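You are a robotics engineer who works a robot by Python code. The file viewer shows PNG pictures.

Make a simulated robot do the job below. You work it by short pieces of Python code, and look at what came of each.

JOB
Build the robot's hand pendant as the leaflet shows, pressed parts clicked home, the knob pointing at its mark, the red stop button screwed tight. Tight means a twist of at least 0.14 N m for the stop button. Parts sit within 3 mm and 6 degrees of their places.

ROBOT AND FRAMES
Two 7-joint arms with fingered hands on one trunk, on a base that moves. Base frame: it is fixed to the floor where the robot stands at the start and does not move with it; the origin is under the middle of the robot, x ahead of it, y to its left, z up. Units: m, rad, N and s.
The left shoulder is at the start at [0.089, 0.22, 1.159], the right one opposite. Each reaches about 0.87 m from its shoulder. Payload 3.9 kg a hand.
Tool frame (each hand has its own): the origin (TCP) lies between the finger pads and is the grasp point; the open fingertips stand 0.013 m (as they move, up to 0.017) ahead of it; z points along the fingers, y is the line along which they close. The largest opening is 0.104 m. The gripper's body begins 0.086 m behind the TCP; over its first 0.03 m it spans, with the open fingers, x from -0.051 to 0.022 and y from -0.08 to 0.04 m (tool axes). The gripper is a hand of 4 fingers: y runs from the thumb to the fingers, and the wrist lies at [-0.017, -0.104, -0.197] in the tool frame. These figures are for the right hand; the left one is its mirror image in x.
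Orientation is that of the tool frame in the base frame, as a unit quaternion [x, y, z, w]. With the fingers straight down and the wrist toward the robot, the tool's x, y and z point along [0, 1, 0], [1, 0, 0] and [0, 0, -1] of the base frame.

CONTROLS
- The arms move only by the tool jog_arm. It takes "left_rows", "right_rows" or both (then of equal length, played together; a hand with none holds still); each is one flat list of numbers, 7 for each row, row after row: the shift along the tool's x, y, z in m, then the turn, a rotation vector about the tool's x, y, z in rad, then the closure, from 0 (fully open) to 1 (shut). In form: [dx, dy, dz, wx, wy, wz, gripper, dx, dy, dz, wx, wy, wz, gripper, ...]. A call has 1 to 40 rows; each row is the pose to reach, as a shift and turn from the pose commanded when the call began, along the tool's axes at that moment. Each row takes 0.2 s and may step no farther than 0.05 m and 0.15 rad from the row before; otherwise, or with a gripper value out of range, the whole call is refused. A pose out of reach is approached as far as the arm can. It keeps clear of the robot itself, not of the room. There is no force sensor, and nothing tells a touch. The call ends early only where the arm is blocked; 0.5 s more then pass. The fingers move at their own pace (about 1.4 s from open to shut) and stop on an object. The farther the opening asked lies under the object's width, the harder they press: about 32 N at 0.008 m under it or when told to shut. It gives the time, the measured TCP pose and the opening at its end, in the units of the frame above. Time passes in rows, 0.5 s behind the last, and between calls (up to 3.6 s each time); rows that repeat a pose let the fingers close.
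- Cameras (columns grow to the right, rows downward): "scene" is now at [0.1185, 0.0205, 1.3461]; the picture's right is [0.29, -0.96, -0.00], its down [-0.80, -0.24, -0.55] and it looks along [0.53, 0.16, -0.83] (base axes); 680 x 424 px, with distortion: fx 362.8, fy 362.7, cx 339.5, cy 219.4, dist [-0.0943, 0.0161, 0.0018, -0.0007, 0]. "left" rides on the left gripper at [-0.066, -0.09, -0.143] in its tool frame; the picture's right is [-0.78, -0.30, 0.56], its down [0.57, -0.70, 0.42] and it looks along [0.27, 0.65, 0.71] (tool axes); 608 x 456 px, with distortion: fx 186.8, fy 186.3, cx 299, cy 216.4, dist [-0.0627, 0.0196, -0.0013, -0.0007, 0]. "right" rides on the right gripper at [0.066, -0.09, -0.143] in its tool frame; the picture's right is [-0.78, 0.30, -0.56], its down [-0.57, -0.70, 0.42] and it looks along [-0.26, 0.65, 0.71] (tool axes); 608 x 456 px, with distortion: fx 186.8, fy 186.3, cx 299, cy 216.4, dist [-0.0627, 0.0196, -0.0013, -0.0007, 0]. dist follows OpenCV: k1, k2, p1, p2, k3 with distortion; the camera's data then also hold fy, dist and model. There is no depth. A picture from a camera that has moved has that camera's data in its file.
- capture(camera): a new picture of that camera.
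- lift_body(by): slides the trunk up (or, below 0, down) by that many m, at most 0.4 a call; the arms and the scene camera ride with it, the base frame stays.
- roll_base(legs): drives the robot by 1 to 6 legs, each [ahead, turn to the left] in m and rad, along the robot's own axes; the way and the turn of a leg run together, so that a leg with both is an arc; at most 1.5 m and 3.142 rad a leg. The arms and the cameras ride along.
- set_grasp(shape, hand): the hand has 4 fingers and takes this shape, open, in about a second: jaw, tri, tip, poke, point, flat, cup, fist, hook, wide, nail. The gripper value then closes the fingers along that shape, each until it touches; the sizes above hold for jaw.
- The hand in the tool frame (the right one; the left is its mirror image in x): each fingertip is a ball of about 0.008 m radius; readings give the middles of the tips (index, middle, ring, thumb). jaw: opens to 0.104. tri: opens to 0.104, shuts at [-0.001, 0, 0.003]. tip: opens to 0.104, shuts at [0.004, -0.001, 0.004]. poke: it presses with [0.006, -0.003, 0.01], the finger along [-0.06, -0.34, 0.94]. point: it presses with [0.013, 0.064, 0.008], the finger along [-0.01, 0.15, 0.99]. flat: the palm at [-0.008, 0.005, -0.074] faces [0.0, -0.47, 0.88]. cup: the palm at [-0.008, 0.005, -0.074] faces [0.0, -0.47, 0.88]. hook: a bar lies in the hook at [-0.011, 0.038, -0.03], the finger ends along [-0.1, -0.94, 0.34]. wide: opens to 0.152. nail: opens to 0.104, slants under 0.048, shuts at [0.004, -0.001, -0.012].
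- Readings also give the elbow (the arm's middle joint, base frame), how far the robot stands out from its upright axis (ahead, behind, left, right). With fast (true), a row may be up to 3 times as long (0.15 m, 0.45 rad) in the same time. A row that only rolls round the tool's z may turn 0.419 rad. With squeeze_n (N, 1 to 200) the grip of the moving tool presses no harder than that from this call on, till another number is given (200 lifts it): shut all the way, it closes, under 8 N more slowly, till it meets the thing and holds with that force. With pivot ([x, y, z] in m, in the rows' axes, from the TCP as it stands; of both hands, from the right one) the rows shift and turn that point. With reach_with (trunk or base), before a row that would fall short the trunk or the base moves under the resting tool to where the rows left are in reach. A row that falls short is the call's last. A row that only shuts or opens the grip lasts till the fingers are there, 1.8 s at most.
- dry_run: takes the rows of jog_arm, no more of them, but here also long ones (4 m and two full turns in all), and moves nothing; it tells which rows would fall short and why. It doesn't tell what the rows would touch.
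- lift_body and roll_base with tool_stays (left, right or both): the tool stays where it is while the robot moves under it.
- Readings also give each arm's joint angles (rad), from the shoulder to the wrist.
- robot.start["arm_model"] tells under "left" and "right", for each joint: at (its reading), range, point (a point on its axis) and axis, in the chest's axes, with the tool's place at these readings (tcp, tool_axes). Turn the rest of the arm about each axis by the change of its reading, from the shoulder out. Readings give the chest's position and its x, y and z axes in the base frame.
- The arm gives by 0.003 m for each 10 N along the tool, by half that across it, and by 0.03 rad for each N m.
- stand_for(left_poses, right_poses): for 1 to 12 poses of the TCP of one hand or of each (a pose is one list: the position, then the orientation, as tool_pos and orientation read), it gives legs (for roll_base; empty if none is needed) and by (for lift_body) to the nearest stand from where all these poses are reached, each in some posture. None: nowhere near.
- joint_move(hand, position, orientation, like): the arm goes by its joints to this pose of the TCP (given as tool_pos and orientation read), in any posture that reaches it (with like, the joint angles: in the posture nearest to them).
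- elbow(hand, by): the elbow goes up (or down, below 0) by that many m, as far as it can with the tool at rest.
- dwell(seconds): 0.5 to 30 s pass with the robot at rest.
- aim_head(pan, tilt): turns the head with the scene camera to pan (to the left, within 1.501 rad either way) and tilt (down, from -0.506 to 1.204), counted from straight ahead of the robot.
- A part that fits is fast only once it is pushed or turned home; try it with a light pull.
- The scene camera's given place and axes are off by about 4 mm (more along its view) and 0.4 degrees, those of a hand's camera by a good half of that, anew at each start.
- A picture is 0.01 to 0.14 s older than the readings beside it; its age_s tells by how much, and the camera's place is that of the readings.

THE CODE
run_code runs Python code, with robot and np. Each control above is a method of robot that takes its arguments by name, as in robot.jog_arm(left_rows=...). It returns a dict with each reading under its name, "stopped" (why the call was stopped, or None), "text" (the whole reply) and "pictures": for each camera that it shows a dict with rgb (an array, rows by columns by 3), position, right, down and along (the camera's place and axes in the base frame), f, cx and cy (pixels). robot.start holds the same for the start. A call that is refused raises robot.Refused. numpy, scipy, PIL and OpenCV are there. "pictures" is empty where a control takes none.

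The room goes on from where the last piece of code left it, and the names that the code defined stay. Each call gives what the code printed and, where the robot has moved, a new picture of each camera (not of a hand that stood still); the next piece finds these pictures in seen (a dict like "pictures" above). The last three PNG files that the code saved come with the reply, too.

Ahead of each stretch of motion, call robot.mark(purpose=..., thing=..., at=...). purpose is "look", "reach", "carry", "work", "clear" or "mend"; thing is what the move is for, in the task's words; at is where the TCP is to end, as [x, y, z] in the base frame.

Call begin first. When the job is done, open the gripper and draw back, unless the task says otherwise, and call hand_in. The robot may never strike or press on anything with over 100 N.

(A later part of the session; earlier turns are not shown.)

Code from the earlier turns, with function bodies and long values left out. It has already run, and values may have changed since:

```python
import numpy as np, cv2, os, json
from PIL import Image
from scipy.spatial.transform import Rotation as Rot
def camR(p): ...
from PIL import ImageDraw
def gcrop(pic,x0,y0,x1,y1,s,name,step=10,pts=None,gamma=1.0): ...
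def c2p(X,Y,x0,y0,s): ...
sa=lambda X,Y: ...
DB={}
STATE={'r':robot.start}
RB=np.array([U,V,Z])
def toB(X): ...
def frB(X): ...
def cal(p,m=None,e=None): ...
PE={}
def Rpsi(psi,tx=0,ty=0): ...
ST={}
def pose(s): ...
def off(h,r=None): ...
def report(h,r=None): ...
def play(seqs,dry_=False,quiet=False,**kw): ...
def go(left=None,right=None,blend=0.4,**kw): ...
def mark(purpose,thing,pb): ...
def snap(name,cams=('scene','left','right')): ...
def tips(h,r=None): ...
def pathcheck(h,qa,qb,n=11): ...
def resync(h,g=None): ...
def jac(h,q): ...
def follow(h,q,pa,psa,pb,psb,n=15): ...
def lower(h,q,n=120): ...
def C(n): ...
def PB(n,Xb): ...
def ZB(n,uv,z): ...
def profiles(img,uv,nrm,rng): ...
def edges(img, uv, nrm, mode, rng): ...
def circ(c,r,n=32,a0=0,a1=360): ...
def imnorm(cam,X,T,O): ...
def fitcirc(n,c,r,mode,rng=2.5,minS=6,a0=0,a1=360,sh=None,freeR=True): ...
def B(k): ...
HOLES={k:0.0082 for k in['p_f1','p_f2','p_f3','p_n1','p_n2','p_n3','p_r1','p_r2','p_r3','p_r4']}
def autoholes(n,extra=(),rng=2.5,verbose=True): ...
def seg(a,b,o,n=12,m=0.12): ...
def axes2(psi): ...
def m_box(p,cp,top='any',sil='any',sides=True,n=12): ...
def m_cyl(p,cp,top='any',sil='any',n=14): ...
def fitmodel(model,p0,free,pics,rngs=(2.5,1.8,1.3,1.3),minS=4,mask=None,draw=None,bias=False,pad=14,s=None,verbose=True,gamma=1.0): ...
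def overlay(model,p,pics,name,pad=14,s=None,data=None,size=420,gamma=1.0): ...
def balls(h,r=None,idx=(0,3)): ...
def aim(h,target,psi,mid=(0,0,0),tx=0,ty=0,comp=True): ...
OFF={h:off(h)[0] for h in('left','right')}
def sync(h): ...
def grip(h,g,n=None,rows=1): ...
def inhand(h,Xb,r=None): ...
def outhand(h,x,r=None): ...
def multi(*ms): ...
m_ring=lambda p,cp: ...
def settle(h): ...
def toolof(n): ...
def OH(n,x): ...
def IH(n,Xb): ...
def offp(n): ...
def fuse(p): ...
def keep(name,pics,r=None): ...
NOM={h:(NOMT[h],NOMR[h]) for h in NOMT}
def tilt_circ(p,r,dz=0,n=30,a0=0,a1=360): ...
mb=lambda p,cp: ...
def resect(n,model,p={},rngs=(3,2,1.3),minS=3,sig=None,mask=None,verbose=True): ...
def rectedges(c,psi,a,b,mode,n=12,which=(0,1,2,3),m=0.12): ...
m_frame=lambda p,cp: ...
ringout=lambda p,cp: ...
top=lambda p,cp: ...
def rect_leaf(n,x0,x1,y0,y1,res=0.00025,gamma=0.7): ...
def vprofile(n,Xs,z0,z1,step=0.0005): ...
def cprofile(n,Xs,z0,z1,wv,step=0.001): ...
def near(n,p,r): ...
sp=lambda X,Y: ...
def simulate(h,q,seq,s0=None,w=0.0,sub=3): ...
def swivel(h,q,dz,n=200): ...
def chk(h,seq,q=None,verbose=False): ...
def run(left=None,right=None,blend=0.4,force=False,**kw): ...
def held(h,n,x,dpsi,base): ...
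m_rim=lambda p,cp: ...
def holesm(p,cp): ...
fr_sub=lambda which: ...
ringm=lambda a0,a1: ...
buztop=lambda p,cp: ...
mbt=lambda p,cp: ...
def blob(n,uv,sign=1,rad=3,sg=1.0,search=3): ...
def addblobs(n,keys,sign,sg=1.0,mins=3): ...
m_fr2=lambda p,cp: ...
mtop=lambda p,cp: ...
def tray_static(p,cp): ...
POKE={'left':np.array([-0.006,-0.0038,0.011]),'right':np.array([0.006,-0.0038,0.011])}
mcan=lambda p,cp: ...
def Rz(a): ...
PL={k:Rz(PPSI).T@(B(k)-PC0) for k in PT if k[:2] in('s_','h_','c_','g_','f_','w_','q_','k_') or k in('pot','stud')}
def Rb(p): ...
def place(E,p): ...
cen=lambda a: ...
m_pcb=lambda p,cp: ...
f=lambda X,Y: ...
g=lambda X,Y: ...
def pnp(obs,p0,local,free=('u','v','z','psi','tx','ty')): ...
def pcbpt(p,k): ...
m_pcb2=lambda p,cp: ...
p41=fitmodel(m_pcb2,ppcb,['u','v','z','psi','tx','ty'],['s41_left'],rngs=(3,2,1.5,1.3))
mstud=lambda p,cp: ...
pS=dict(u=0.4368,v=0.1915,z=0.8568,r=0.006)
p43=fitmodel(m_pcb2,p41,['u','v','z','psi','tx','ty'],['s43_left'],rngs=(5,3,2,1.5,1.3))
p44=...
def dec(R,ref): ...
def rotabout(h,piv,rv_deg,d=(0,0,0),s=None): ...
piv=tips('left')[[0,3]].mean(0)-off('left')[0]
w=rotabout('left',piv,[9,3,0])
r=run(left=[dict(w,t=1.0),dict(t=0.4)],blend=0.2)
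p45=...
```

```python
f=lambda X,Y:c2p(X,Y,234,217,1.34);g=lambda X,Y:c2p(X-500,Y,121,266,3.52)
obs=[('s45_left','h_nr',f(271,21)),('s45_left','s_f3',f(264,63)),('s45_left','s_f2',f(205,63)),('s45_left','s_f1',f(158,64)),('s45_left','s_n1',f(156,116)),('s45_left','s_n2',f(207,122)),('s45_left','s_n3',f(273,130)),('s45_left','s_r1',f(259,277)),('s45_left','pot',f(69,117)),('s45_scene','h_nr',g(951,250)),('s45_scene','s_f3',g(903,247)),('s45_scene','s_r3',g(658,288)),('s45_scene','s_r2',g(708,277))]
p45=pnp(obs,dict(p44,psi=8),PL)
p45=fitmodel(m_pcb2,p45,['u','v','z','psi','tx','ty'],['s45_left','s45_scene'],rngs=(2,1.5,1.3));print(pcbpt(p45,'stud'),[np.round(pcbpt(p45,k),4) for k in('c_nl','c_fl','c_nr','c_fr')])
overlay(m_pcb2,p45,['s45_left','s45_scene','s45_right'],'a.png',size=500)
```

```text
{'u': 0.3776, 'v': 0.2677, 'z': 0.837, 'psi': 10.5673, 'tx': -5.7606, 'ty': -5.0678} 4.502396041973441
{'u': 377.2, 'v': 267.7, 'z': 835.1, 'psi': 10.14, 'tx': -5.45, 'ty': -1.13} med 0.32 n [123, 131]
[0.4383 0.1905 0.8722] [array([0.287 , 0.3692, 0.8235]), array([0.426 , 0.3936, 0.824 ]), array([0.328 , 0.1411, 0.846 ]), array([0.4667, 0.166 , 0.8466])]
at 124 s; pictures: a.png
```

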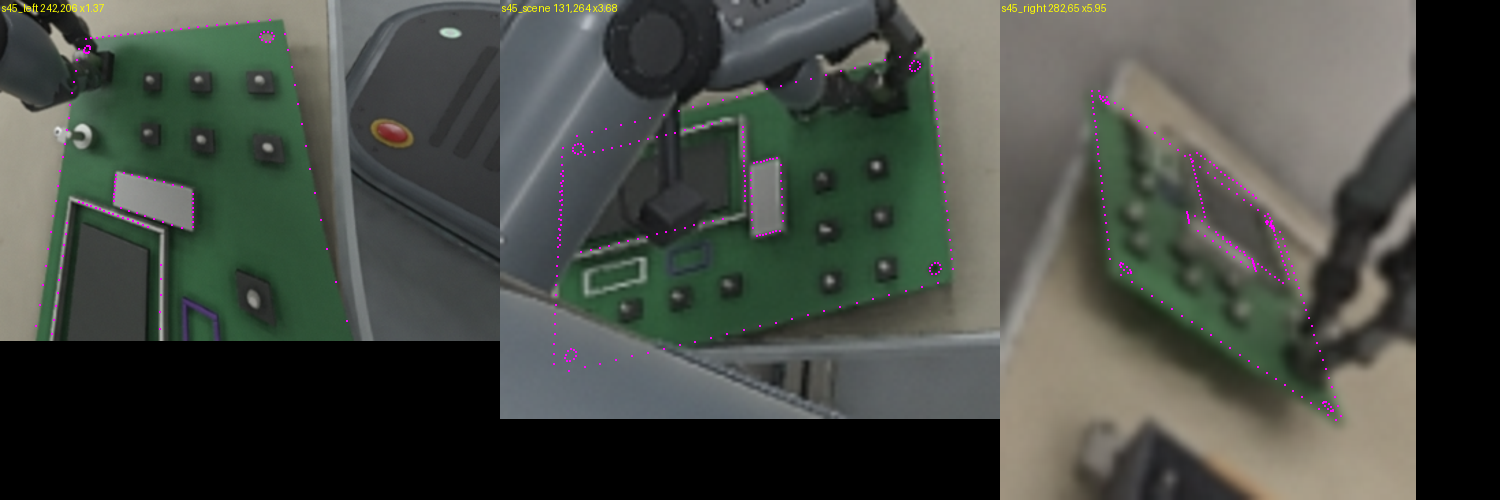

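```python
def pcbfit(name,p0,cams=('left','scene'),rngs=(4,3,2,1.5,1.3)):
    best=None;pics=[name+'_'+c for c in cams]
    p=fitmodel(m_pcb2,p0,['u','v','z','psi','tx','ty'],pics,rngs=rngs)
    print(' stud',pcbpt(p,'stud'),'corner z',[round(pcbpt(p,k)[2],4) for k in('c_nl','c_fl','c_nr','c_fr')]);return p
def findblobs(n,sign=1,sg=1.3,thr=12,roi=None):
    img=np.asarray(DB[n]['rgb'],np.float32).min(2)*sign;D=cv2.GaussianBlur(img,(0,0),sg)-cv2.GaussianBlur(img,(0,0),2*sg)
    m=(D==cv2.dilate(D,np.ones((7,7))))&(D>thr);return np.argwhere(m)[:,::-1].astype(float)
piv=tips('left')[[0,3]].mean(0)-off('left')[0]
w=rotabout('left',piv,[11.5,7,0],d=(0,0,-0.004));print(w)
mark('carry','board',w['p'])
r=run(left=[dict(w,t=1.4),dict(t=0.4)],blend=0.2);print(np.array(r['left_fingertips'])*1e3,tips('left')[[0,3]]);snap('s46')
gcrop(DB['s46_left'],250,190,520,456,3.5,'a.png',step=20)
gcrop(DB['s46_scene'],130,250,270,365,6,'b.png',step=20)
```

```text
{'p': array([0.4393, 0.1919, 0.8613]), 'psi': np.float64(-48.05235462271936), 'tx': np.float64(7.920232931197551), 'ty': np.float64(1.3465264617133141)}
left t 125.7 tcp [0.4392 0.1914 0.8626] psi -48.1 off mm [-0.1 -0.5  1.3] deg [0.29 0.36 0.12] gap 0.0069 stopped None
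[[ -8.4   9.9   2.3]
 [ 11.3  -1.9 -57.1]
 [ 30.1  -3.9 -63.6]
 [  0.9 -12.2   2.9]] [[0.4394 0.1788 0.8587]
 [0.4316 0.2014 0.8615]]
at 126 s; pictures: scene, left, a.png, b.png
```

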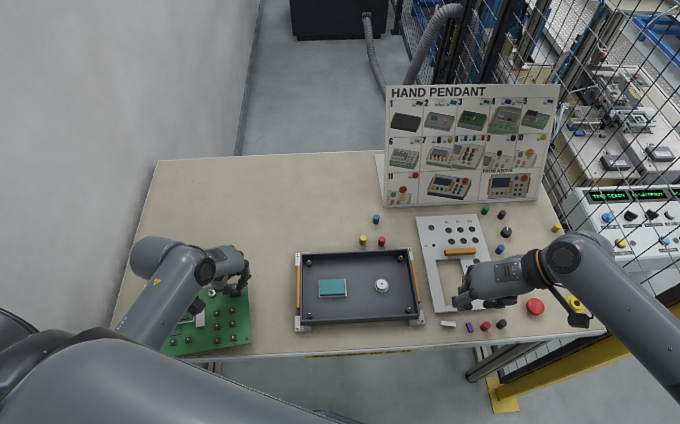

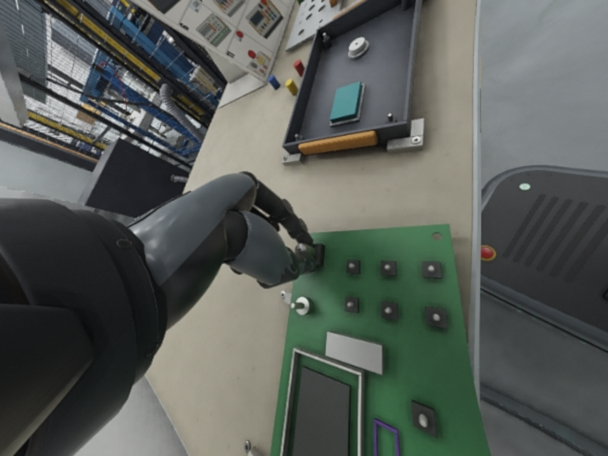

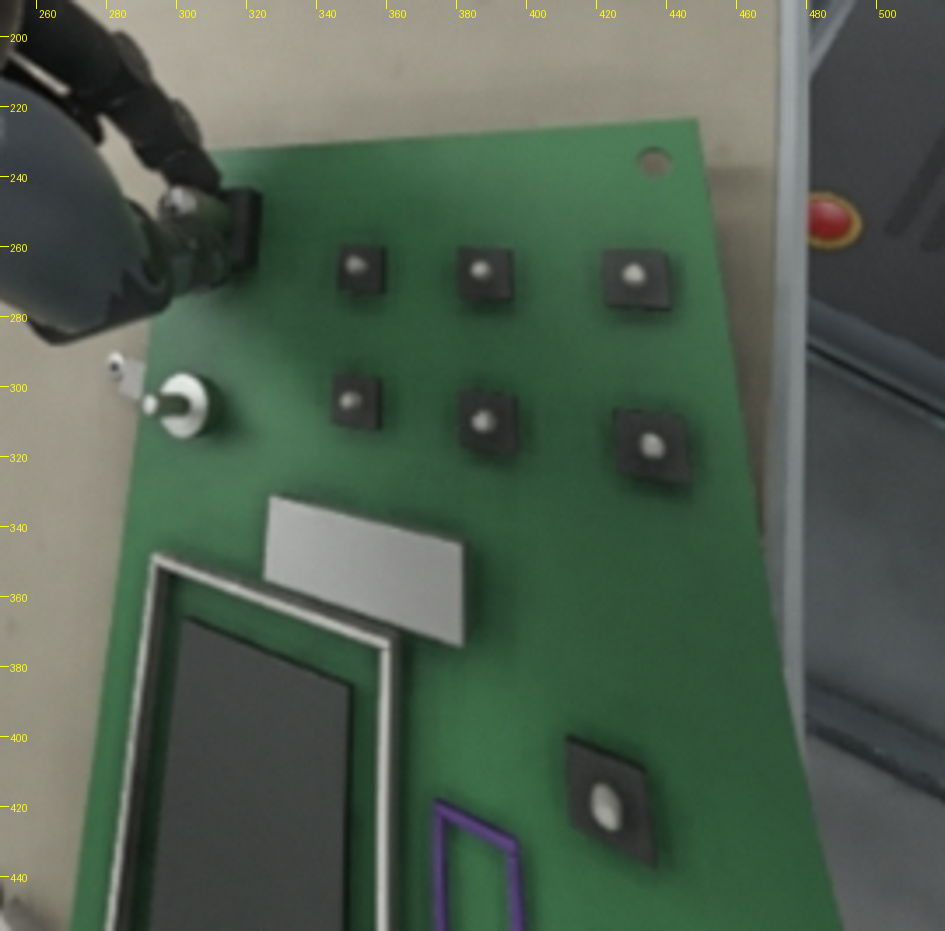

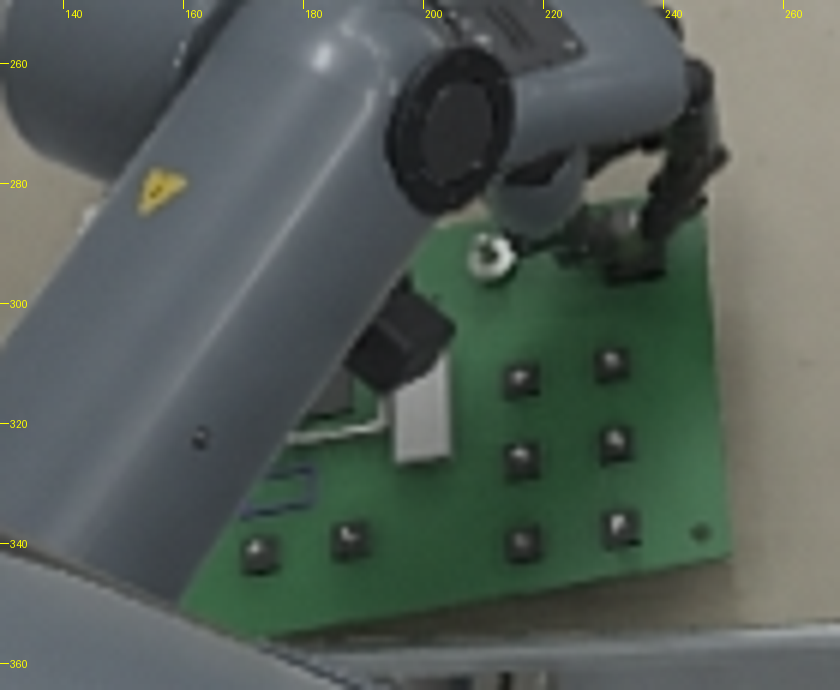

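```python
def Tpart(p):return RB.T@Rb(p),frB([p['u'],p['v'],p['z']])
def pfromT(R,c,ref=0):
    Rl=RB@R;z=Rl[:,2];ax=np.cross([0,0,1],z);s=np.linalg.norm(ax);rv=ax/s*np.arcsin(s) if s>1e-9 else np.zeros(3)
    Y=Rot.from_rotvec(rv).as_matrix().T@Rl;ps=np.degrees(np.arctan2(Y[1,0],Y[0,0]));c=toB(c)
    return dict(u=c[0],v=c[1],z=c[2],psi=ref+(ps-ref+180)%360-180,tx=np.degrees(rv[0]),ty=np.degrees(rv[1]))
def toolC(n):
    # tool pose including this picture's own correction
    p=cal(DB[n],np.zeros(6),PE.get(n));t,Rc=NOM[p['cam']];R=camR(p).T@Rc
    return np.array(p['position'])-R@t,R
def grasp_of(n,p):
    P,R=toolC(n);Rp,c=Tpart(p);return R.T@Rp,R.T@(c-P)
def carried(n,G,ref=0):
    P,R=toolC(n);return pfromT(R@G[0],P+R@G[1],ref)
def gdiff(G1,G2):return np.round((G2[1]-G1[1])*1e3,1),np.round(np.degrees(Rot.from_matrix(G2[0]@G1[0].T).as_rotvec()),2)
G45=grasp_of('s45_left',p45)
p46=pcbfit('s46',carried('s46_left',G45));G46=grasp_of('s46_left',p46);print(gdiff(G45,G46))
p46l=pcbfit('s46',p46,('left',))
overlay(m_pcb2,p46,['s46_left','s46_scene','s46_right'],'a.png',size=500)
```

```text
{'u': 375.3, 'v': 272.5, 'z': 847.5, 'psi': 9.23, 'tx': 3.37, 'ty': 4.09} med 0.21 n [126, 94]
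 stud [0.4374 0.1899 0.8666] corner z [np.float64(0.8598), np.float64(0.8512), np.float64(0.8434), np.float64(0.8351)]
(array([2.6, 1.1, 6.1]), array([-3.48, -0.31,  1.22]))
{'u': 375.2, 'v': 272.4, 'z': 847.6, 'psi': 9.27, 'tx': 3.51, 'ty': 4.07} med 0.20 n [127]
 stud [0.4374 0.1898 0.8665] corner z [np.float64(0.8601), np.float64(0.8516), np.float64(0.8432), np.float64(0.8349)]
at 126 s; pictures: a.png
```

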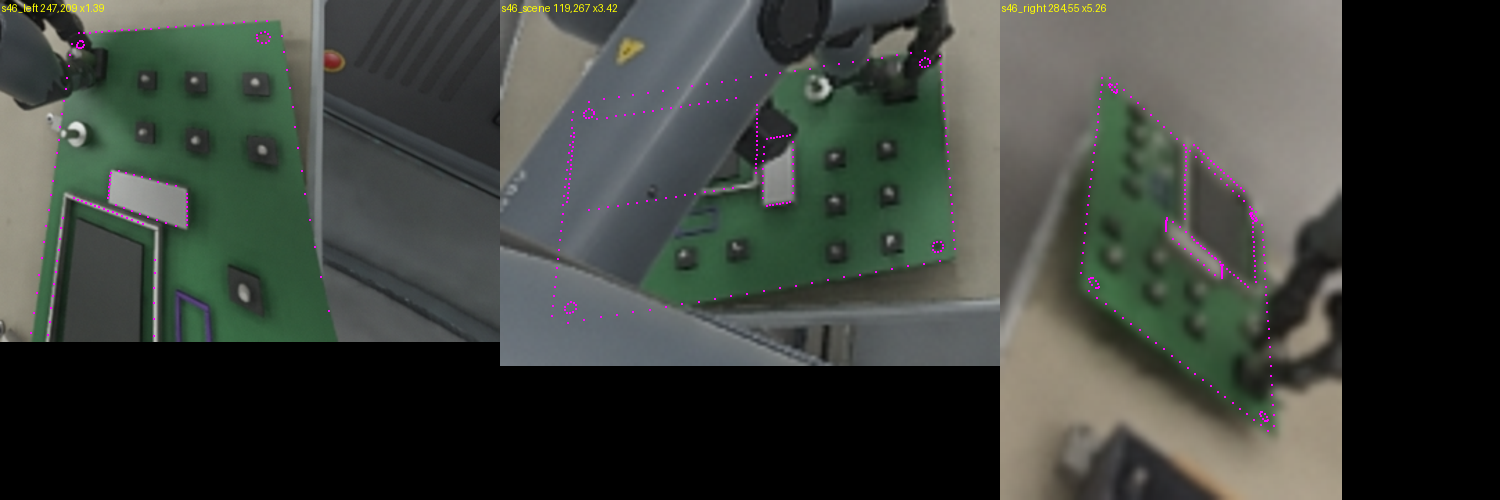

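```python
def way(h,n,G,ptar):
    # commanded pose that brings the held part to ptar, relative to the pose of picture n
    P,R=toolC(n);Rp,c=Tpart(ptar);Rt=Rp@G[0].T;Pt=c-Rt@G[1]
    pc,Rc=pose(ST[h]);Rn=Rt@R.T@Rc;ps,tx,ty=dec(Rn,ST[h][3])
    return dict(p=toB(pc+Pt-P),psi=ps,tx=tx,ty=ty)
w=way('left','s46_left',G46,dict(u=0.41,v=0.235,z=0.885,psi=0.3,tx=1.5,ty=0.5));print(w)
mark('carry','board',w['p'])
r=run(left=[dict(d=[0,0,0.02],v=0.04),dict(w,v=0.06,t=1.0)]);print(np.array(r['left_fingertips'])*1e3);snap('s47')
p47=pcbfit('s47',carried('s47_left',G46),rngs=(6,4,3,2,1.5,1.3));G47=grasp_of('s47_left',p47);print(gdiff(G46,G47),tips('left')[[0,3]])
overlay(m_pcb2,p47,['s47_left','s47_scene'],'a.png',size=450)
```

```text
{'p': array([0.4598, 0.1462, 0.9052]), 'psi': np.float64(-56.88587073004335), 'tx': np.float64(4.208199020349986), 'ty': np.float64(2.531588937164513)}
left t 128.2 tcp [0.4608 0.1465 0.9063] psi -57.2 off mm [1.  0.2 1.1] deg [ 0.01  0.21 -0.1 ] gap 0.0068 stopped None
[[ -8.4   9.9   2.3]
 [ 11.3  -1.9 -57.1]
 [ 30.1  -3.9 -63.6]
 [  1.  -11.7   2.8]]
{'u': 412.8, 'v': 236.4, 'z': 883.3, 'psi': -0.57, 'tx': 0.99, 'ty': -0.06} med 0.21 n [129, 108]
 stud [0.4585 0.1456 0.9102] corner z [np.float64(0.8851), np.float64(0.8854), np.float64(0.881), np.float64(0.8814)]
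(array([1.4, 0.4, 0.8]), array([-0.44,  0.33,  0.61])) [[0.4591 0.1338 0.9029]
 [0.4553 0.157  0.9044]]
at 128 s; pictures: scene, left, a.png
```

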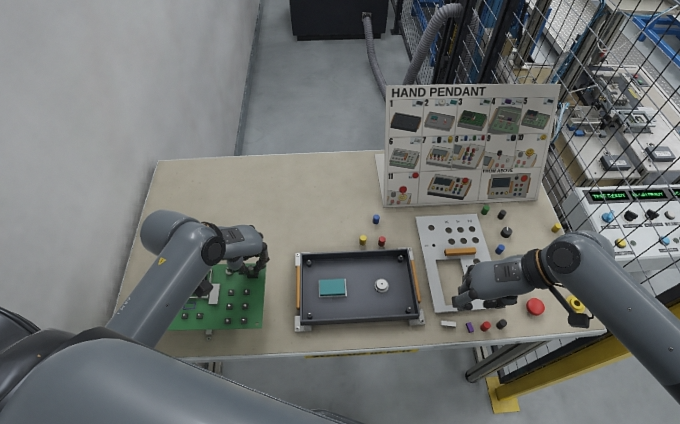

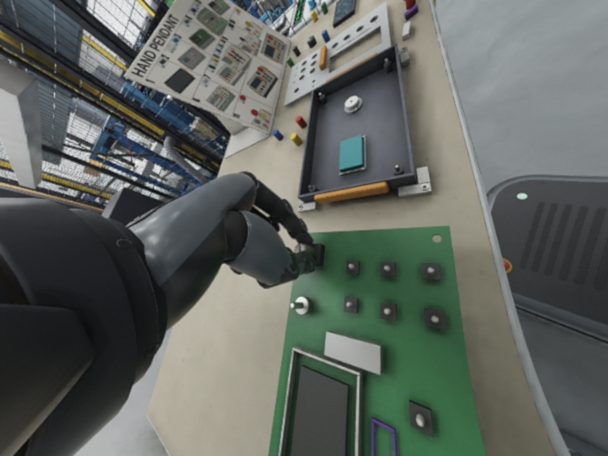

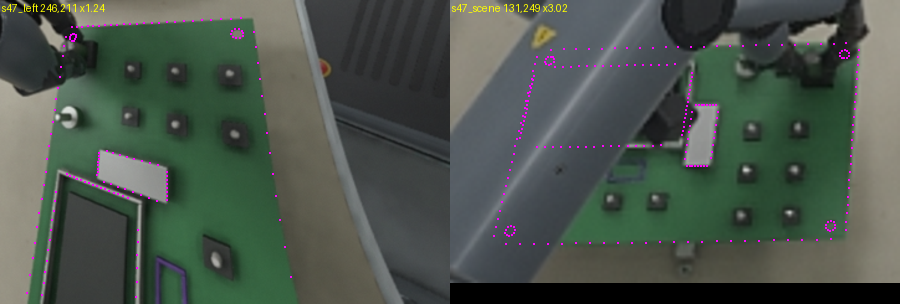

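```python
TC=np.array([0.4416,-0.0755]);TPSI=0.33
w=way('left','s47_left',G47,dict(u=TC[0],v=TC[1],z=0.860,psi=TPSI,tx=0.5,ty=0));print(w)
mark('carry','board',w['p'])
r=run(left=[dict(w,p=w['p']+[0,0.0,0.026],v=0.12),dict(p=w['p'],v=0.04)],blend=0.6);print(np.array(r['left_fingertips'])*1e3,toB(r['left_elbow']));snap('s48')
p48=pcbfit('s48',carried('s48_left',G47),('left',),rngs=(5,3,2,1.5,1.3));G48=grasp_of('s48_left',p48);print(gdiff(G47,G48))
ptray=dict(u=TC[0],v=TC[1],z=0.850,psi=TPSI,a=0.160,b=0.250)
overlay(multi((m_pcb2,p48),(m_rim,ptray)),{},['s48_left','s48_scene','s48_right'],'a.png',size=600,gamma=0.7)
```

```text
{'p': array([ 0.49  , -0.1648,  0.8826]), 'psi': np.float64(-56.009364364926185), 'tx': np.float64(3.830970802108331), 'ty': np.float64(2.216983733546036)}
left t 132.4 tcp [ 0.4906 -0.1652  0.882 ] psi -56.3 off mm [ 0.7 -0.5 -0.6] deg [ 0.04  0.08 -0.13] gap 0.006 stopped None
[[ -8.   10.9   2.9]
 [ 11.3  -1.9 -57.1]
 [ 30.1  -3.9 -63.6]
 [  1.  -11.7   2.8]] [0.2348 0.1914 1.1096]
{'u': 446.3, 'v': -75.8, 'z': 856.6, 'psi': -2.11, 'tx': 0.07, 'ty': -2.18} med 0.20 n [129]
 stud [ 0.4885 -0.1674  0.8864] corner z [np.float64(0.854), np.float64(0.8595), np.float64(0.8533), np.float64(0.8589)]
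(array([4.7, 2. , 2.2]), array([-1.55,  1.6 ,  2.28]))
at 132 s; pictures: scene, left, a.png
```

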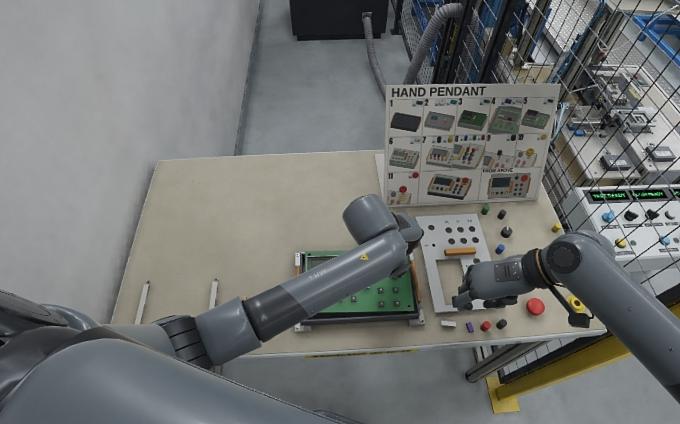

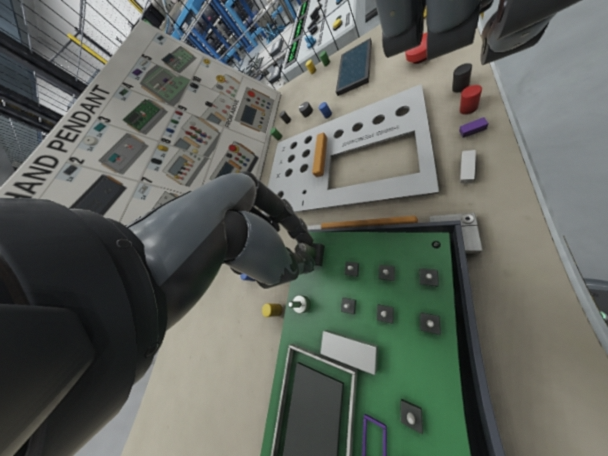

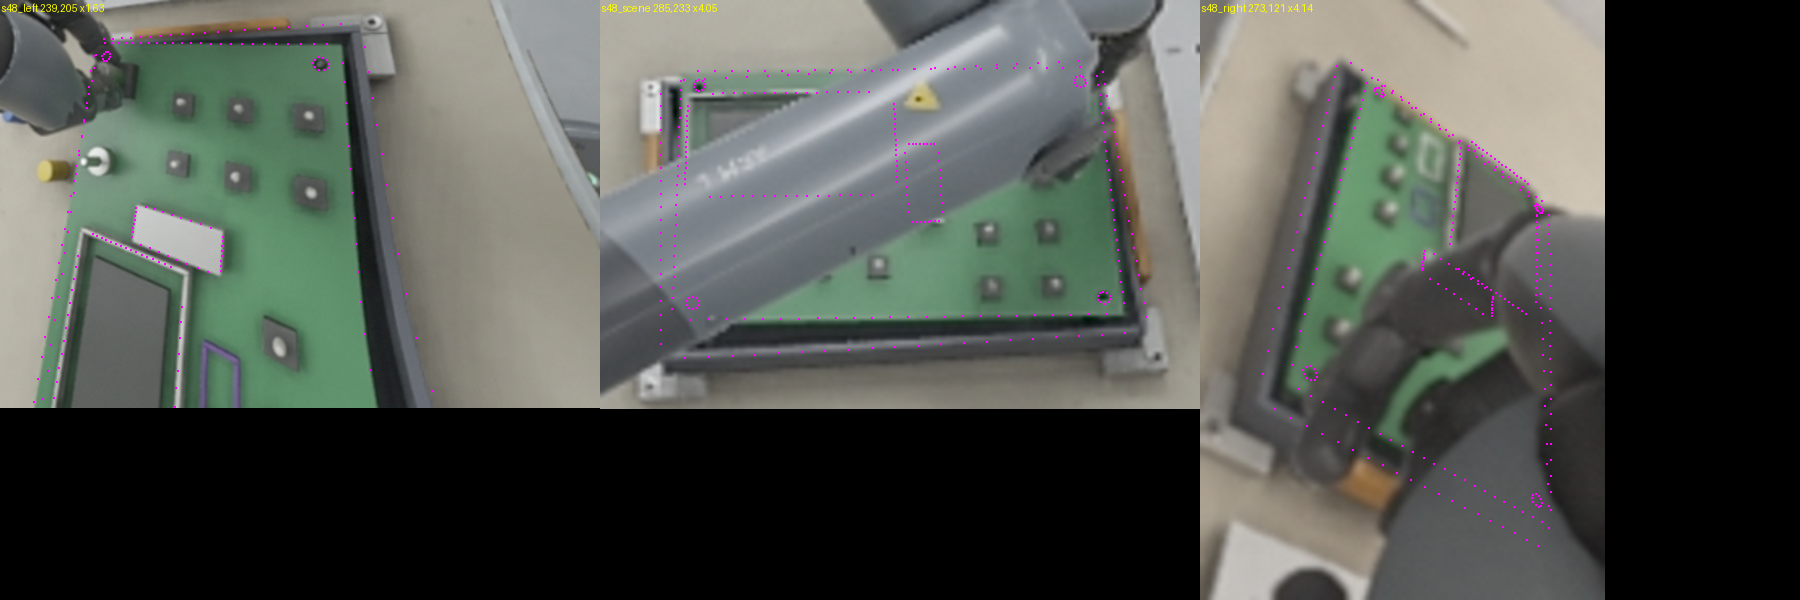

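```python
def holes_sub(keys):return lambda p,cp:[circ(B(k),HOLES[k],16)+('+',) for k in keys]
E_pan=lambda p,cp:[seg(B('p_c1'),B('p_c4'),[0,1,0],20)+('-',),seg(B('p_c4'),B('p_c3'),[-1,0,0],12)+('-',)]
resect('s47_left',multi((holesm,{}),(buztop,{})),rngs=(2,1.5,1.3))
resect('s48_left',holesm,rngs=(2,1.5,1.3))
resect('s48_scene',holes_sub(['p_f1','p_f2','p_f3','p_n1','p_n2','p_n3','p_stop','p_knob']),rngs=(2,1.5,1.3))
resect('s48_right',holes_sub(['p_r1','p_r2','p_r3','p_r4','p_n2','p_n3','p_f2','p_f3']),rngs=(2,1.5,1.3))
for k in('pin1','pin2','pin3','pin4'):
    b=blob('s47_left',PB('s47_left',B(k))[0],1,sg=0.9);print(k,None if b is None else np.round(ZB('s47_left',b[0],B(k)[2])*1e3,1),np.round(B(k)*1e3,1))
p48=pcbfit('s48',p48,('left',),rngs=(2,1.5,1.3))
p48=pcbfit('s48',p48,('left','scene','right'),rngs=(2,1.5,1.3));G48=grasp_of('s48_left',p48)
print(ZB('s48_scene',c2p(1103-600,297,285,233,4.05),pcbpt(p48,'h_nr')[2]),pcbpt(p48,'h_nr'),ZB('s48_scene',c2p(699-600,86,285,233,4.05),pcbpt(p48,'h_fl')[2]),pcbpt(p48,'h_fl'))
gcrop(DB['s48_left'],410,205,490,270,8,'a.png',gamma=0.6,pts=np.vstack([PB('s48_left',B(k)) for k in('pin3','scr3')]))
```

```text
resect s47_left [ 0.3 -1.3 -0.6 -0.4  0.4 -1.3] n 216 med 0.19
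resect s48_left [-0.2  0.1 -0.9  0.2 -0.3 -1.4] n 187 med 0.20
resect s48_scene [ 0.1 -0.1  0.1  0.5  0.3  0.1] n 128 med 0.10
resect s48_right [-0.1 -0.7  0.1  1.6 -0.1 -0.7] n 128 med 0.11
pin1 [502.2  31.2 845.5] [503.3  30.5 845.5]
pin2 [ 503.4 -179.6  845.7] [ 503.9 -180.8  845.7]
pin3 [ 380.3 -178.5  845.4] [ 380.3 -181.9  845.4]
pin4 [378.6  30.  845.6] [379.3  29.8 845.6]
{'u': 445.9, 'v': -75.5, 'z': 857.1, 'psi': -2.06, 'tx': -0.07, 'ty': -2.22} med 0.20 n [129]
 stud [ 0.4881 -0.167   0.8873] corner z [np.float64(0.8543), np.float64(0.8598), np.float64(0.8541), np.float64(0.8598)]
{'u': 445.6, 'v': -75.6, 'z': 857.1, 'psi': -1.94, 'tx': -0.01, 'ty': -3.24} med 0.27 n [126, 100, 95]
 stud [ 0.4875 -0.167   0.8879] corner z [np.float64(0.8532), np.float64(0.8613), np.float64(0.8527), np.float64(0.8609)]
[ 0.3815 -0.1797  0.8534] [ 0.3802 -0.1794  0.8534] [0.5118 0.0279 0.8608] [0.5112 0.0285 0.8608]
at 132 s; pictures: a.png
```

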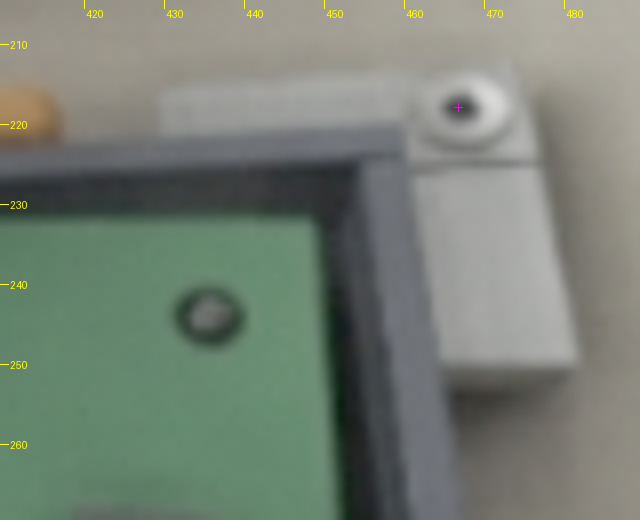

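```python
G48=grasp_of('s48_left',dict(p48,ty=-3.0,tx=-0.15))
w=way('left','s48_left',G48,dict(u=TC[0],v=TC[1],z=0.8505,psi=TPSI+0.2,tx=0.1,ty=0.2));print(w)
mark('carry','board',w['p'])
r=run(left=[dict(w,p=w['p']+[0,0,0.005],t=0.5),dict(p=w['p'],t=0.3)],blend=0.2);snap('s49')
def reg49(n):
    resect(n+'_left',holesm,rngs=(2,1.5,1.3),verbose=False)
    resect(n+'_scene',holes_sub(['p_f1','p_f2','p_f3','p_n1','p_n2','p_n3','p_stop','p_knob']),rngs=(2,1.5,1.3),verbose=False)
    resect(n+'_right',holes_sub(['p_r1','p_r2','p_r3','p_r4','p_n2','p_n3','p_f2','p_f3']),rngs=(2,1.5,1.3),verbose=False)
reg49('s49')
p49=pcbfit('s49',carried('s49_left',G48),('left',),rngs=(4,3,2,1.5,1.3))
p49=pcbfit('s49',p49,('left','scene','right'),rngs=(2,1.5,1.3));G49=grasp_of('s49_left',p49);print(gdiff(G48,G49))
for k,pn in(('h_fl','pin1'),('h_fr','pin2'),('h_nr','pin3'),('h_nl','pin4')):print(k,np.round((pcbpt(p49,k)-B(pn))*1e3,1))
overlay(multi((m_pcb2,p49),(m_rim,ptray)),{},['s49_left','s49_scene','s49_right'],'a.png',size=550,gamma=0.7)
```

```text
{'p': array([ 0.4911, -0.1627,  0.873 ]), 'psi': np.float64(-53.751343198635126), 'tx': np.float64(5.827512310791301), 'ty': np.float64(-0.30045514577983895)}
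left t 133.6 tcp [ 0.4911 -0.163   0.875 ] psi -54.1 off mm [-0.  -0.3  2. ] deg [ 0.3   0.08 -0.33] gap 0.006 stopped None
{'u': 443.5, 'v': -74.7, 'z': 852.1, 'psi': -0.36, 'tx': 0.39, 'ty': -0.1} med 0.19 n [129]
 stud [ 0.4895 -0.165   0.8799] corner z [np.float64(0.8526), np.float64(0.8529), np.float64(0.8509), np.float64(0.8514)]
{'u': 443.4, 'v': -74.7, 'z': 851.7, 'psi': -0.27, 'tx': 0.08, 'ty': -0.96} med 0.29 n [128, 104, 105]
 stud [ 0.4891 -0.1648  0.8806] corner z [np.float64(0.8505), np.float64(0.853), np.float64(0.85), np.float64(0.8526)]
(array([1.2, 0.3, 0.6]), array([-0.92,  0.8 ,  0.5 ]))
h_fl [2.7 0.7 7.3]
h_fr [ 1.1 -0.5  6.9]
h_nr [0.6 1.5 5. ]
h_nl [2.4 2.1 5. ]
at 134 s; pictures: scene, left, a.png
```

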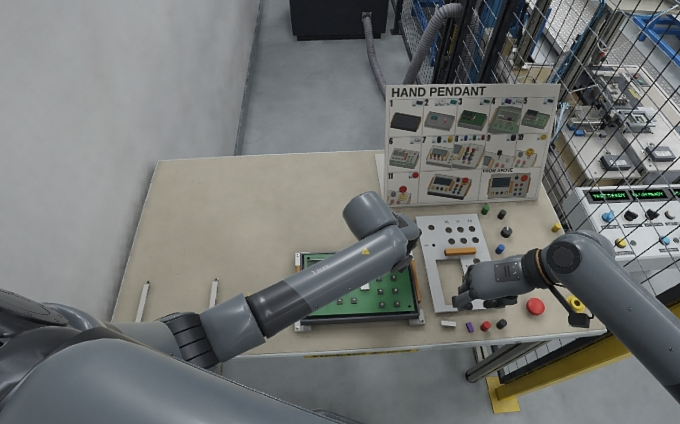

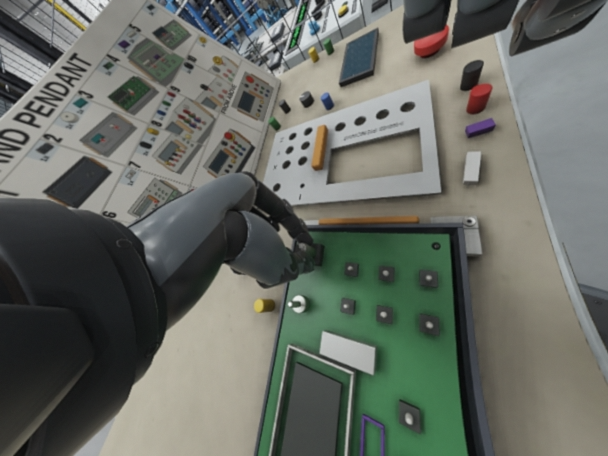

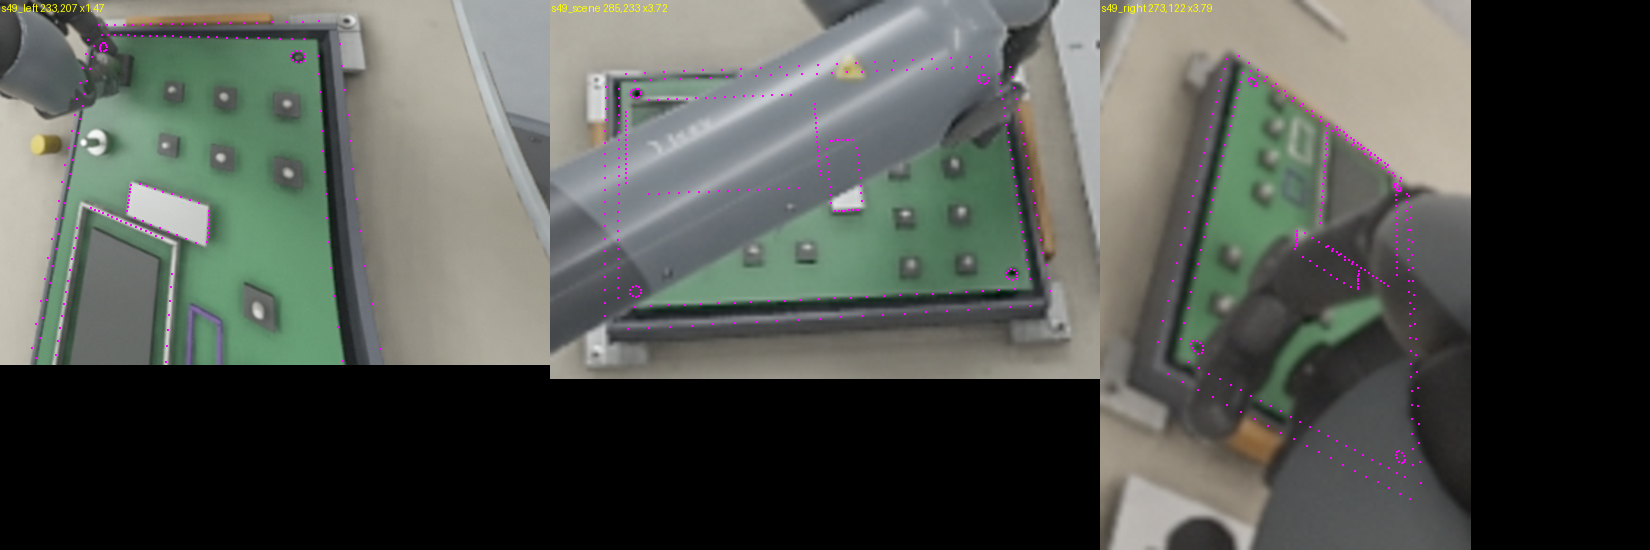

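```python
G49=grasp_of('s49_left',dict(p49,ty=-0.7,tx=0.15,psi=-0.3))
w=way('left','s49_left',G49,dict(u=TC[0]-0.0005,v=TC[1],z=0.8405,psi=TPSI+0.3,tx=0.1,ty=0.3));print(w)
mark('carry','board',w['p'])
r=run(left=[dict(w,p=w['p']+[0,0,0.009],t=0.3),dict(p=w['p'],v=0.015)],blend=0.2);snap('s50');reg49('s50')
p50=pcbfit('s50',carried('s50_left',G49),('left',),rngs=(4,3,2,1.5,1.3))
p50=pcbfit('s50',p50,('left','scene','right'),rngs=(2,1.5,1.3));G50=grasp_of('s50_left',p50);print(gdiff(G49,G50))
for k,pn in(('h_fl','pin1'),('h_fr','pin2'),('h_nr','pin3'),('h_nl','pin4')):print(k,np.round((pcbpt(p50,k)-B(pn))*1e3,1))
def patches(items,name,rad=12,size=300,gamma=0.6):
    ims=[]
    for n,X in items:
        u,v=PB(n,X)[0];x0,y0=int(u)-rad,int(v)-rad;a=np.pad(DB[n]['rgb'],((rad*3,)*2,(rad*3,)*2,(0,0)))[y0+3*rad:y0+5*rad+1,x0+3*rad:x0+5*rad+1]
        im=Image.fromarray((255*(a/255.)**gamma).astype(np.uint8)).resize((size,size),Image.BICUBIC);d=ImageDraw.Draw(im);s=size/(2*rad+1)
        X_,Y_=(u-x0+.5)*s,(v-y0+.5)*s;d.line([(X_-3,Y_),(X_+3,Y_)],fill=(255,0,255));d.line([(X_,Y_-3),(X_,Y_+3)],fill=(255,0,255));d.text((2,2),'%s %d,%d x%.2f'%(n,x0,y0,s),fill=(255,255,0));ims.append(np.array(im))
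    Image.fromarray(np.hstack(ims)).save(name)
patches([('s50_left',B('pin3')),('s50_scene',B('pin3')),('s50_scene',B('pin1')),('s50_right',B('pin3')),('s50_right',B('pin4'))],'a.png')
```

```text
{'p': array([ 0.4906, -0.1627,  0.8611]), 'psi': np.float64(-52.9093156762557), 'tx': np.float64(6.380782998870257), 'ty': np.float64(-1.1374333624422188)}
left t 135.1 tcp [ 0.4906 -0.1639  0.863 ] psi -52.9 off mm [-0.  -1.2  1.9] deg [ 0.03  0.03 -0.13] gap 0.006 stopped None
{'u': 441.2, 'v': -75.2, 'z': 840.1, 'psi': 0.42, 'tx': 0.62, 'ty': 0.41} med 0.17 n [125]
 stud [ 0.4886 -0.165   0.8672] corner z [np.float64(0.8417), np.float64(0.8409), np.float64(0.8391), np.float64(0.8383)]
{'u': 441.3, 'v': -75.1, 'z': 839.6, 'psi': 0.4, 'tx': 0.11, 'ty': -0.05} med 0.20 n [124, 99, 110]
 stud [ 0.4885 -0.1647  0.8678] corner z [np.float64(0.8396), np.float64(0.8399), np.float64(0.8391), np.float64(0.8394)]
(array([1.2, 0.4, 0.2]), array([0.06, 0.42, 0.42]))
h_fl [-0.7  1.  -5.6]
h_fr [ 0.3 -0.2 -6.2]
h_nr [-0.3  0.3 -6.1]
h_nl [-1.  1. -6.]
at 135 s; pictures: scene, left, a.png
```

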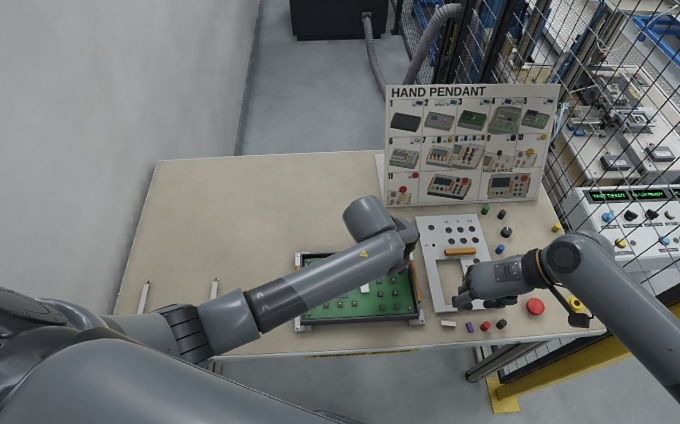

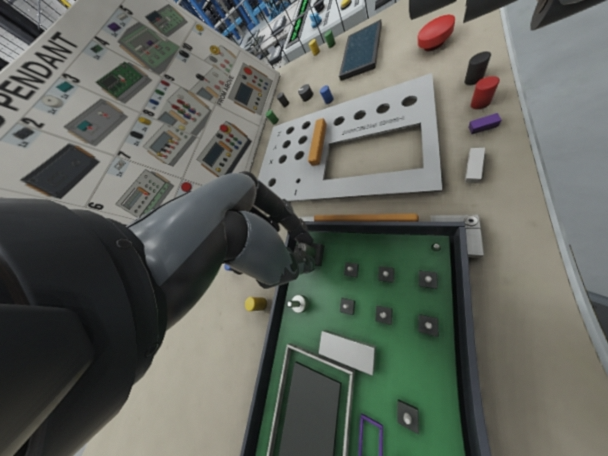

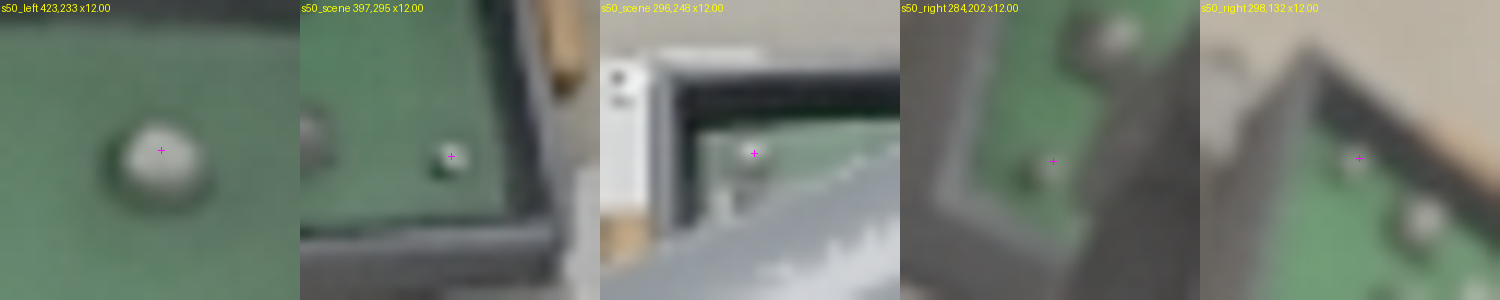

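```python
r=go(left=[dict(d=[0,0,-0.002],v=0.01)],blend=0.2)
mark('clear','board',ST['left'][:3]+[0,0,0.04])
r=grip('left',0.76);snap('s51');reg49('s51')
p51=pcbfit('s51',p50,('left','scene','right'),rngs=(2,1.5,1.3))
OFF['left']=np.array([0.0003,-0.0005,0.0015])
can=pcbpt(p51,cen('g'));print(can)
tg=aim('left',can+[0,0.002,0],-70,POKE['left'])
mark('work','board',tg)
r=run(left=[dict(d=[0,0,0.035],v=0.08),dict(p=tg+[0,0,0.038],psi=-70,tx=0,ty=0,v=0.15)])
r=robot.set_grasp(shape='poke',hand='left');STATE['r']=r;ST['left'][6]=0;print(np.array(r['left_fingertips'])*1e3)
r=go(left=[dict(p=tg+[0,0,0.003],v=0.06),dict(p=tg+[0,0,-0.010],v=0.02)],blend=0.2,squeeze_n=200);print(np.array(r['left_fingertips'])*1e3);snap('s52');reg49('s52')
p52=pcbfit('s52',p51,('left','scene','right'),rngs=(2,1.5,1.3))
```

```text
left t 135.6 tcp [ 0.4907 -0.1639  0.8627] psi -53.0 off mm [ 0.1 -1.1  3.6] deg [-0.09  0.01 -0.18] gap 0.006 stopped None
left t 137.1 tcp [ 0.4904 -0.1615  0.8617] psi -52.9 off mm [-0.2  1.3  2.6] deg [ 0.35  0.19 -0.14] gap 0.0274 stopped None
[[ -9.6  20.    4.7]
 [ 10.9  -3.7 -46.9]
 [ 29.8  -6.4 -54.6]
 [ -0.6 -21.8   4.1]]
{'u': 441.7, 'v': -74.7, 'z': 839.8, 'psi': 0.27, 'tx': 0.03, 'ty': -0.28} med 0.28 n [124, 106, 113]
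 stud [ 0.4886 -0.1644  0.8683] corner z [np.float64(0.8393), np.float64(0.8401), np.float64(0.8391), np.float64(0.84)]
[ 0.4415 -0.0899  0.8481]
left t 139.1 tcp [ 0.4478 -0.0898  0.8977] psi -70.4 off mm [-0.3 -0.9  2.1] deg [ 0.11 -0.12 -0.44] gap 0.0268 stopped None
[[ -7.4   6.3   4.6]
 [ 10.9  -3.2 -42.1]
 [ 30.3  -7.1 -46.5]
 [-12.    1.5 -37.2]]
left t 142.8 tcp [ 0.4504 -0.0927  0.8585] psi -70.3 off mm [ 2.3 -3.8 10.9] deg [-0.58 -0.22 -0.29] gap 0.0 stopped None
[[ -6.2  -2.6   2.2]
 [ 10.8  -3.3 -46.1]
 [ 30.   -7.2 -54.4]
 [ -6.5  -4.4 -39.8]]
{'u': 441.2, 'v': -74.2, 'z': 840.2, 'psi': 0.41, 'tx': 0.09, 'ty': -0.42} med 0.29 n [153, 124, 104]
 stud [ 0.4882 -0.1638  0.8688] corner z [np.float64(0.8397), np.float64(0.8409), np.float64(0.8393), np.float64(0.8405)]
at 143 s; pictures: scene, left
```

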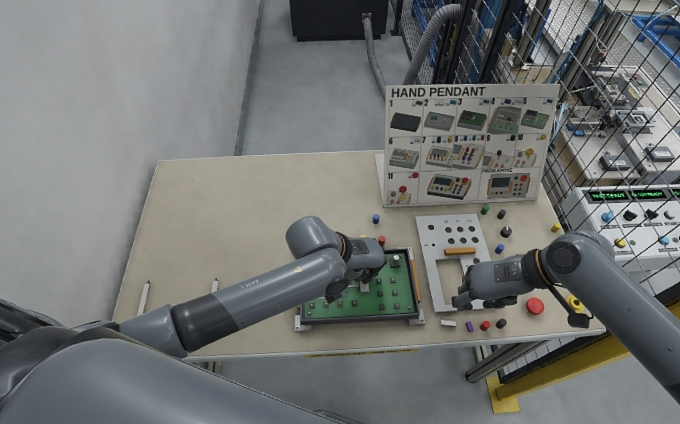

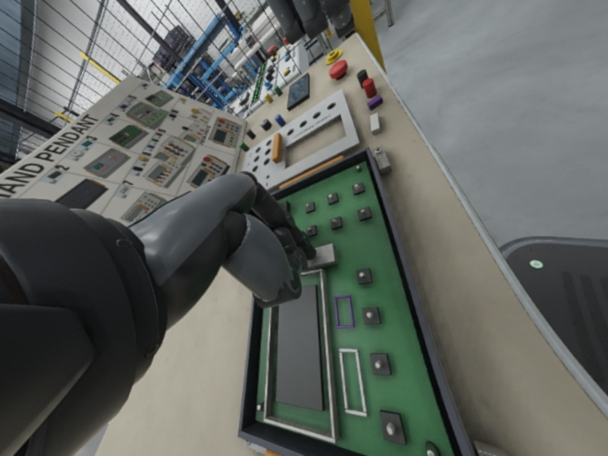

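```python
a=ZB('s0_scene',sa(303,746),0.829);b=ZB('s0_scene',sa(403,752),0.829);c=ZB('s0_scene',sa(352,760),0.829);print(a,b,c)
pw=fitmodel(m_box,dict(u=0.3445,v=-0.2585,z=0.829,psi=82,a=0.032,b=0.010,h=0.009),['u','v','z','psi','a','b'],['s0_scene','s1_scene','s2_left','s6_left','s49_left','s40_right'],rngs=(4,3,2,1.5,1.3),draw='a.png',pad=7)
c=ZB('s0_scene',sa(495,783),0.827);print(c)
pq=fitmodel(m_box,dict(u=c[0],v=c[1],z=0.827,psi=-8,a=0.020,b=0.010,h=0.007),['u','v','z','psi','a','b','h'],['s0_scene','s1_scene','s2_left','s6_left','s49_left','s40_right'],rngs=(4,3,2,1.5,1.3),draw='b.png',pad=7)
c=(B('d1')+B('d3'))/2
pd_=fitmodel(m_box,dict(u=c[0],v=c[1],z=0.8265,psi=87.3,a=0.110,b=0.057,h=0.006),['u','v','z','psi','a','b','h'],['s0_scene','s1_scene','s2_left','s26_right','s20_right','s0_left'],rngs=(2,1.5,1.3),draw='c.png',pad=7)
```

```text
[ 0.3541 -0.2495  0.829 ] [ 0.3491 -0.2813  0.829 ] [ 0.3479 -0.2639  0.829 ]
{'u': 343.8, 'v': -263.6, 'z': 828.1, 'psi': 80.12, 'a': 32.1, 'b': 3.3, 'h': 9.0} med 0.11 n [53, 28, 48, 58, 48, 28]
[ 0.3367 -0.3089  0.827 ]
{'u': 336.8, 'v': -309.3, 'z': 828.1, 'psi': 9.12, 'a': 19.9, 'b': 9.7, 'h': 8.0} med 0.10 n [67, 68, 72, 72, 69, 47]
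{'u': 470.2, 'v': -518.6, 'z': 828.3, 'psi': 87.24, 'a': 110.1, 'b': 58.0, 'h': 7.8} med 0.10 n [72, 72, 48, 24, 29, 38]
at 143 s; pictures: a.png, b.png, c.png
```

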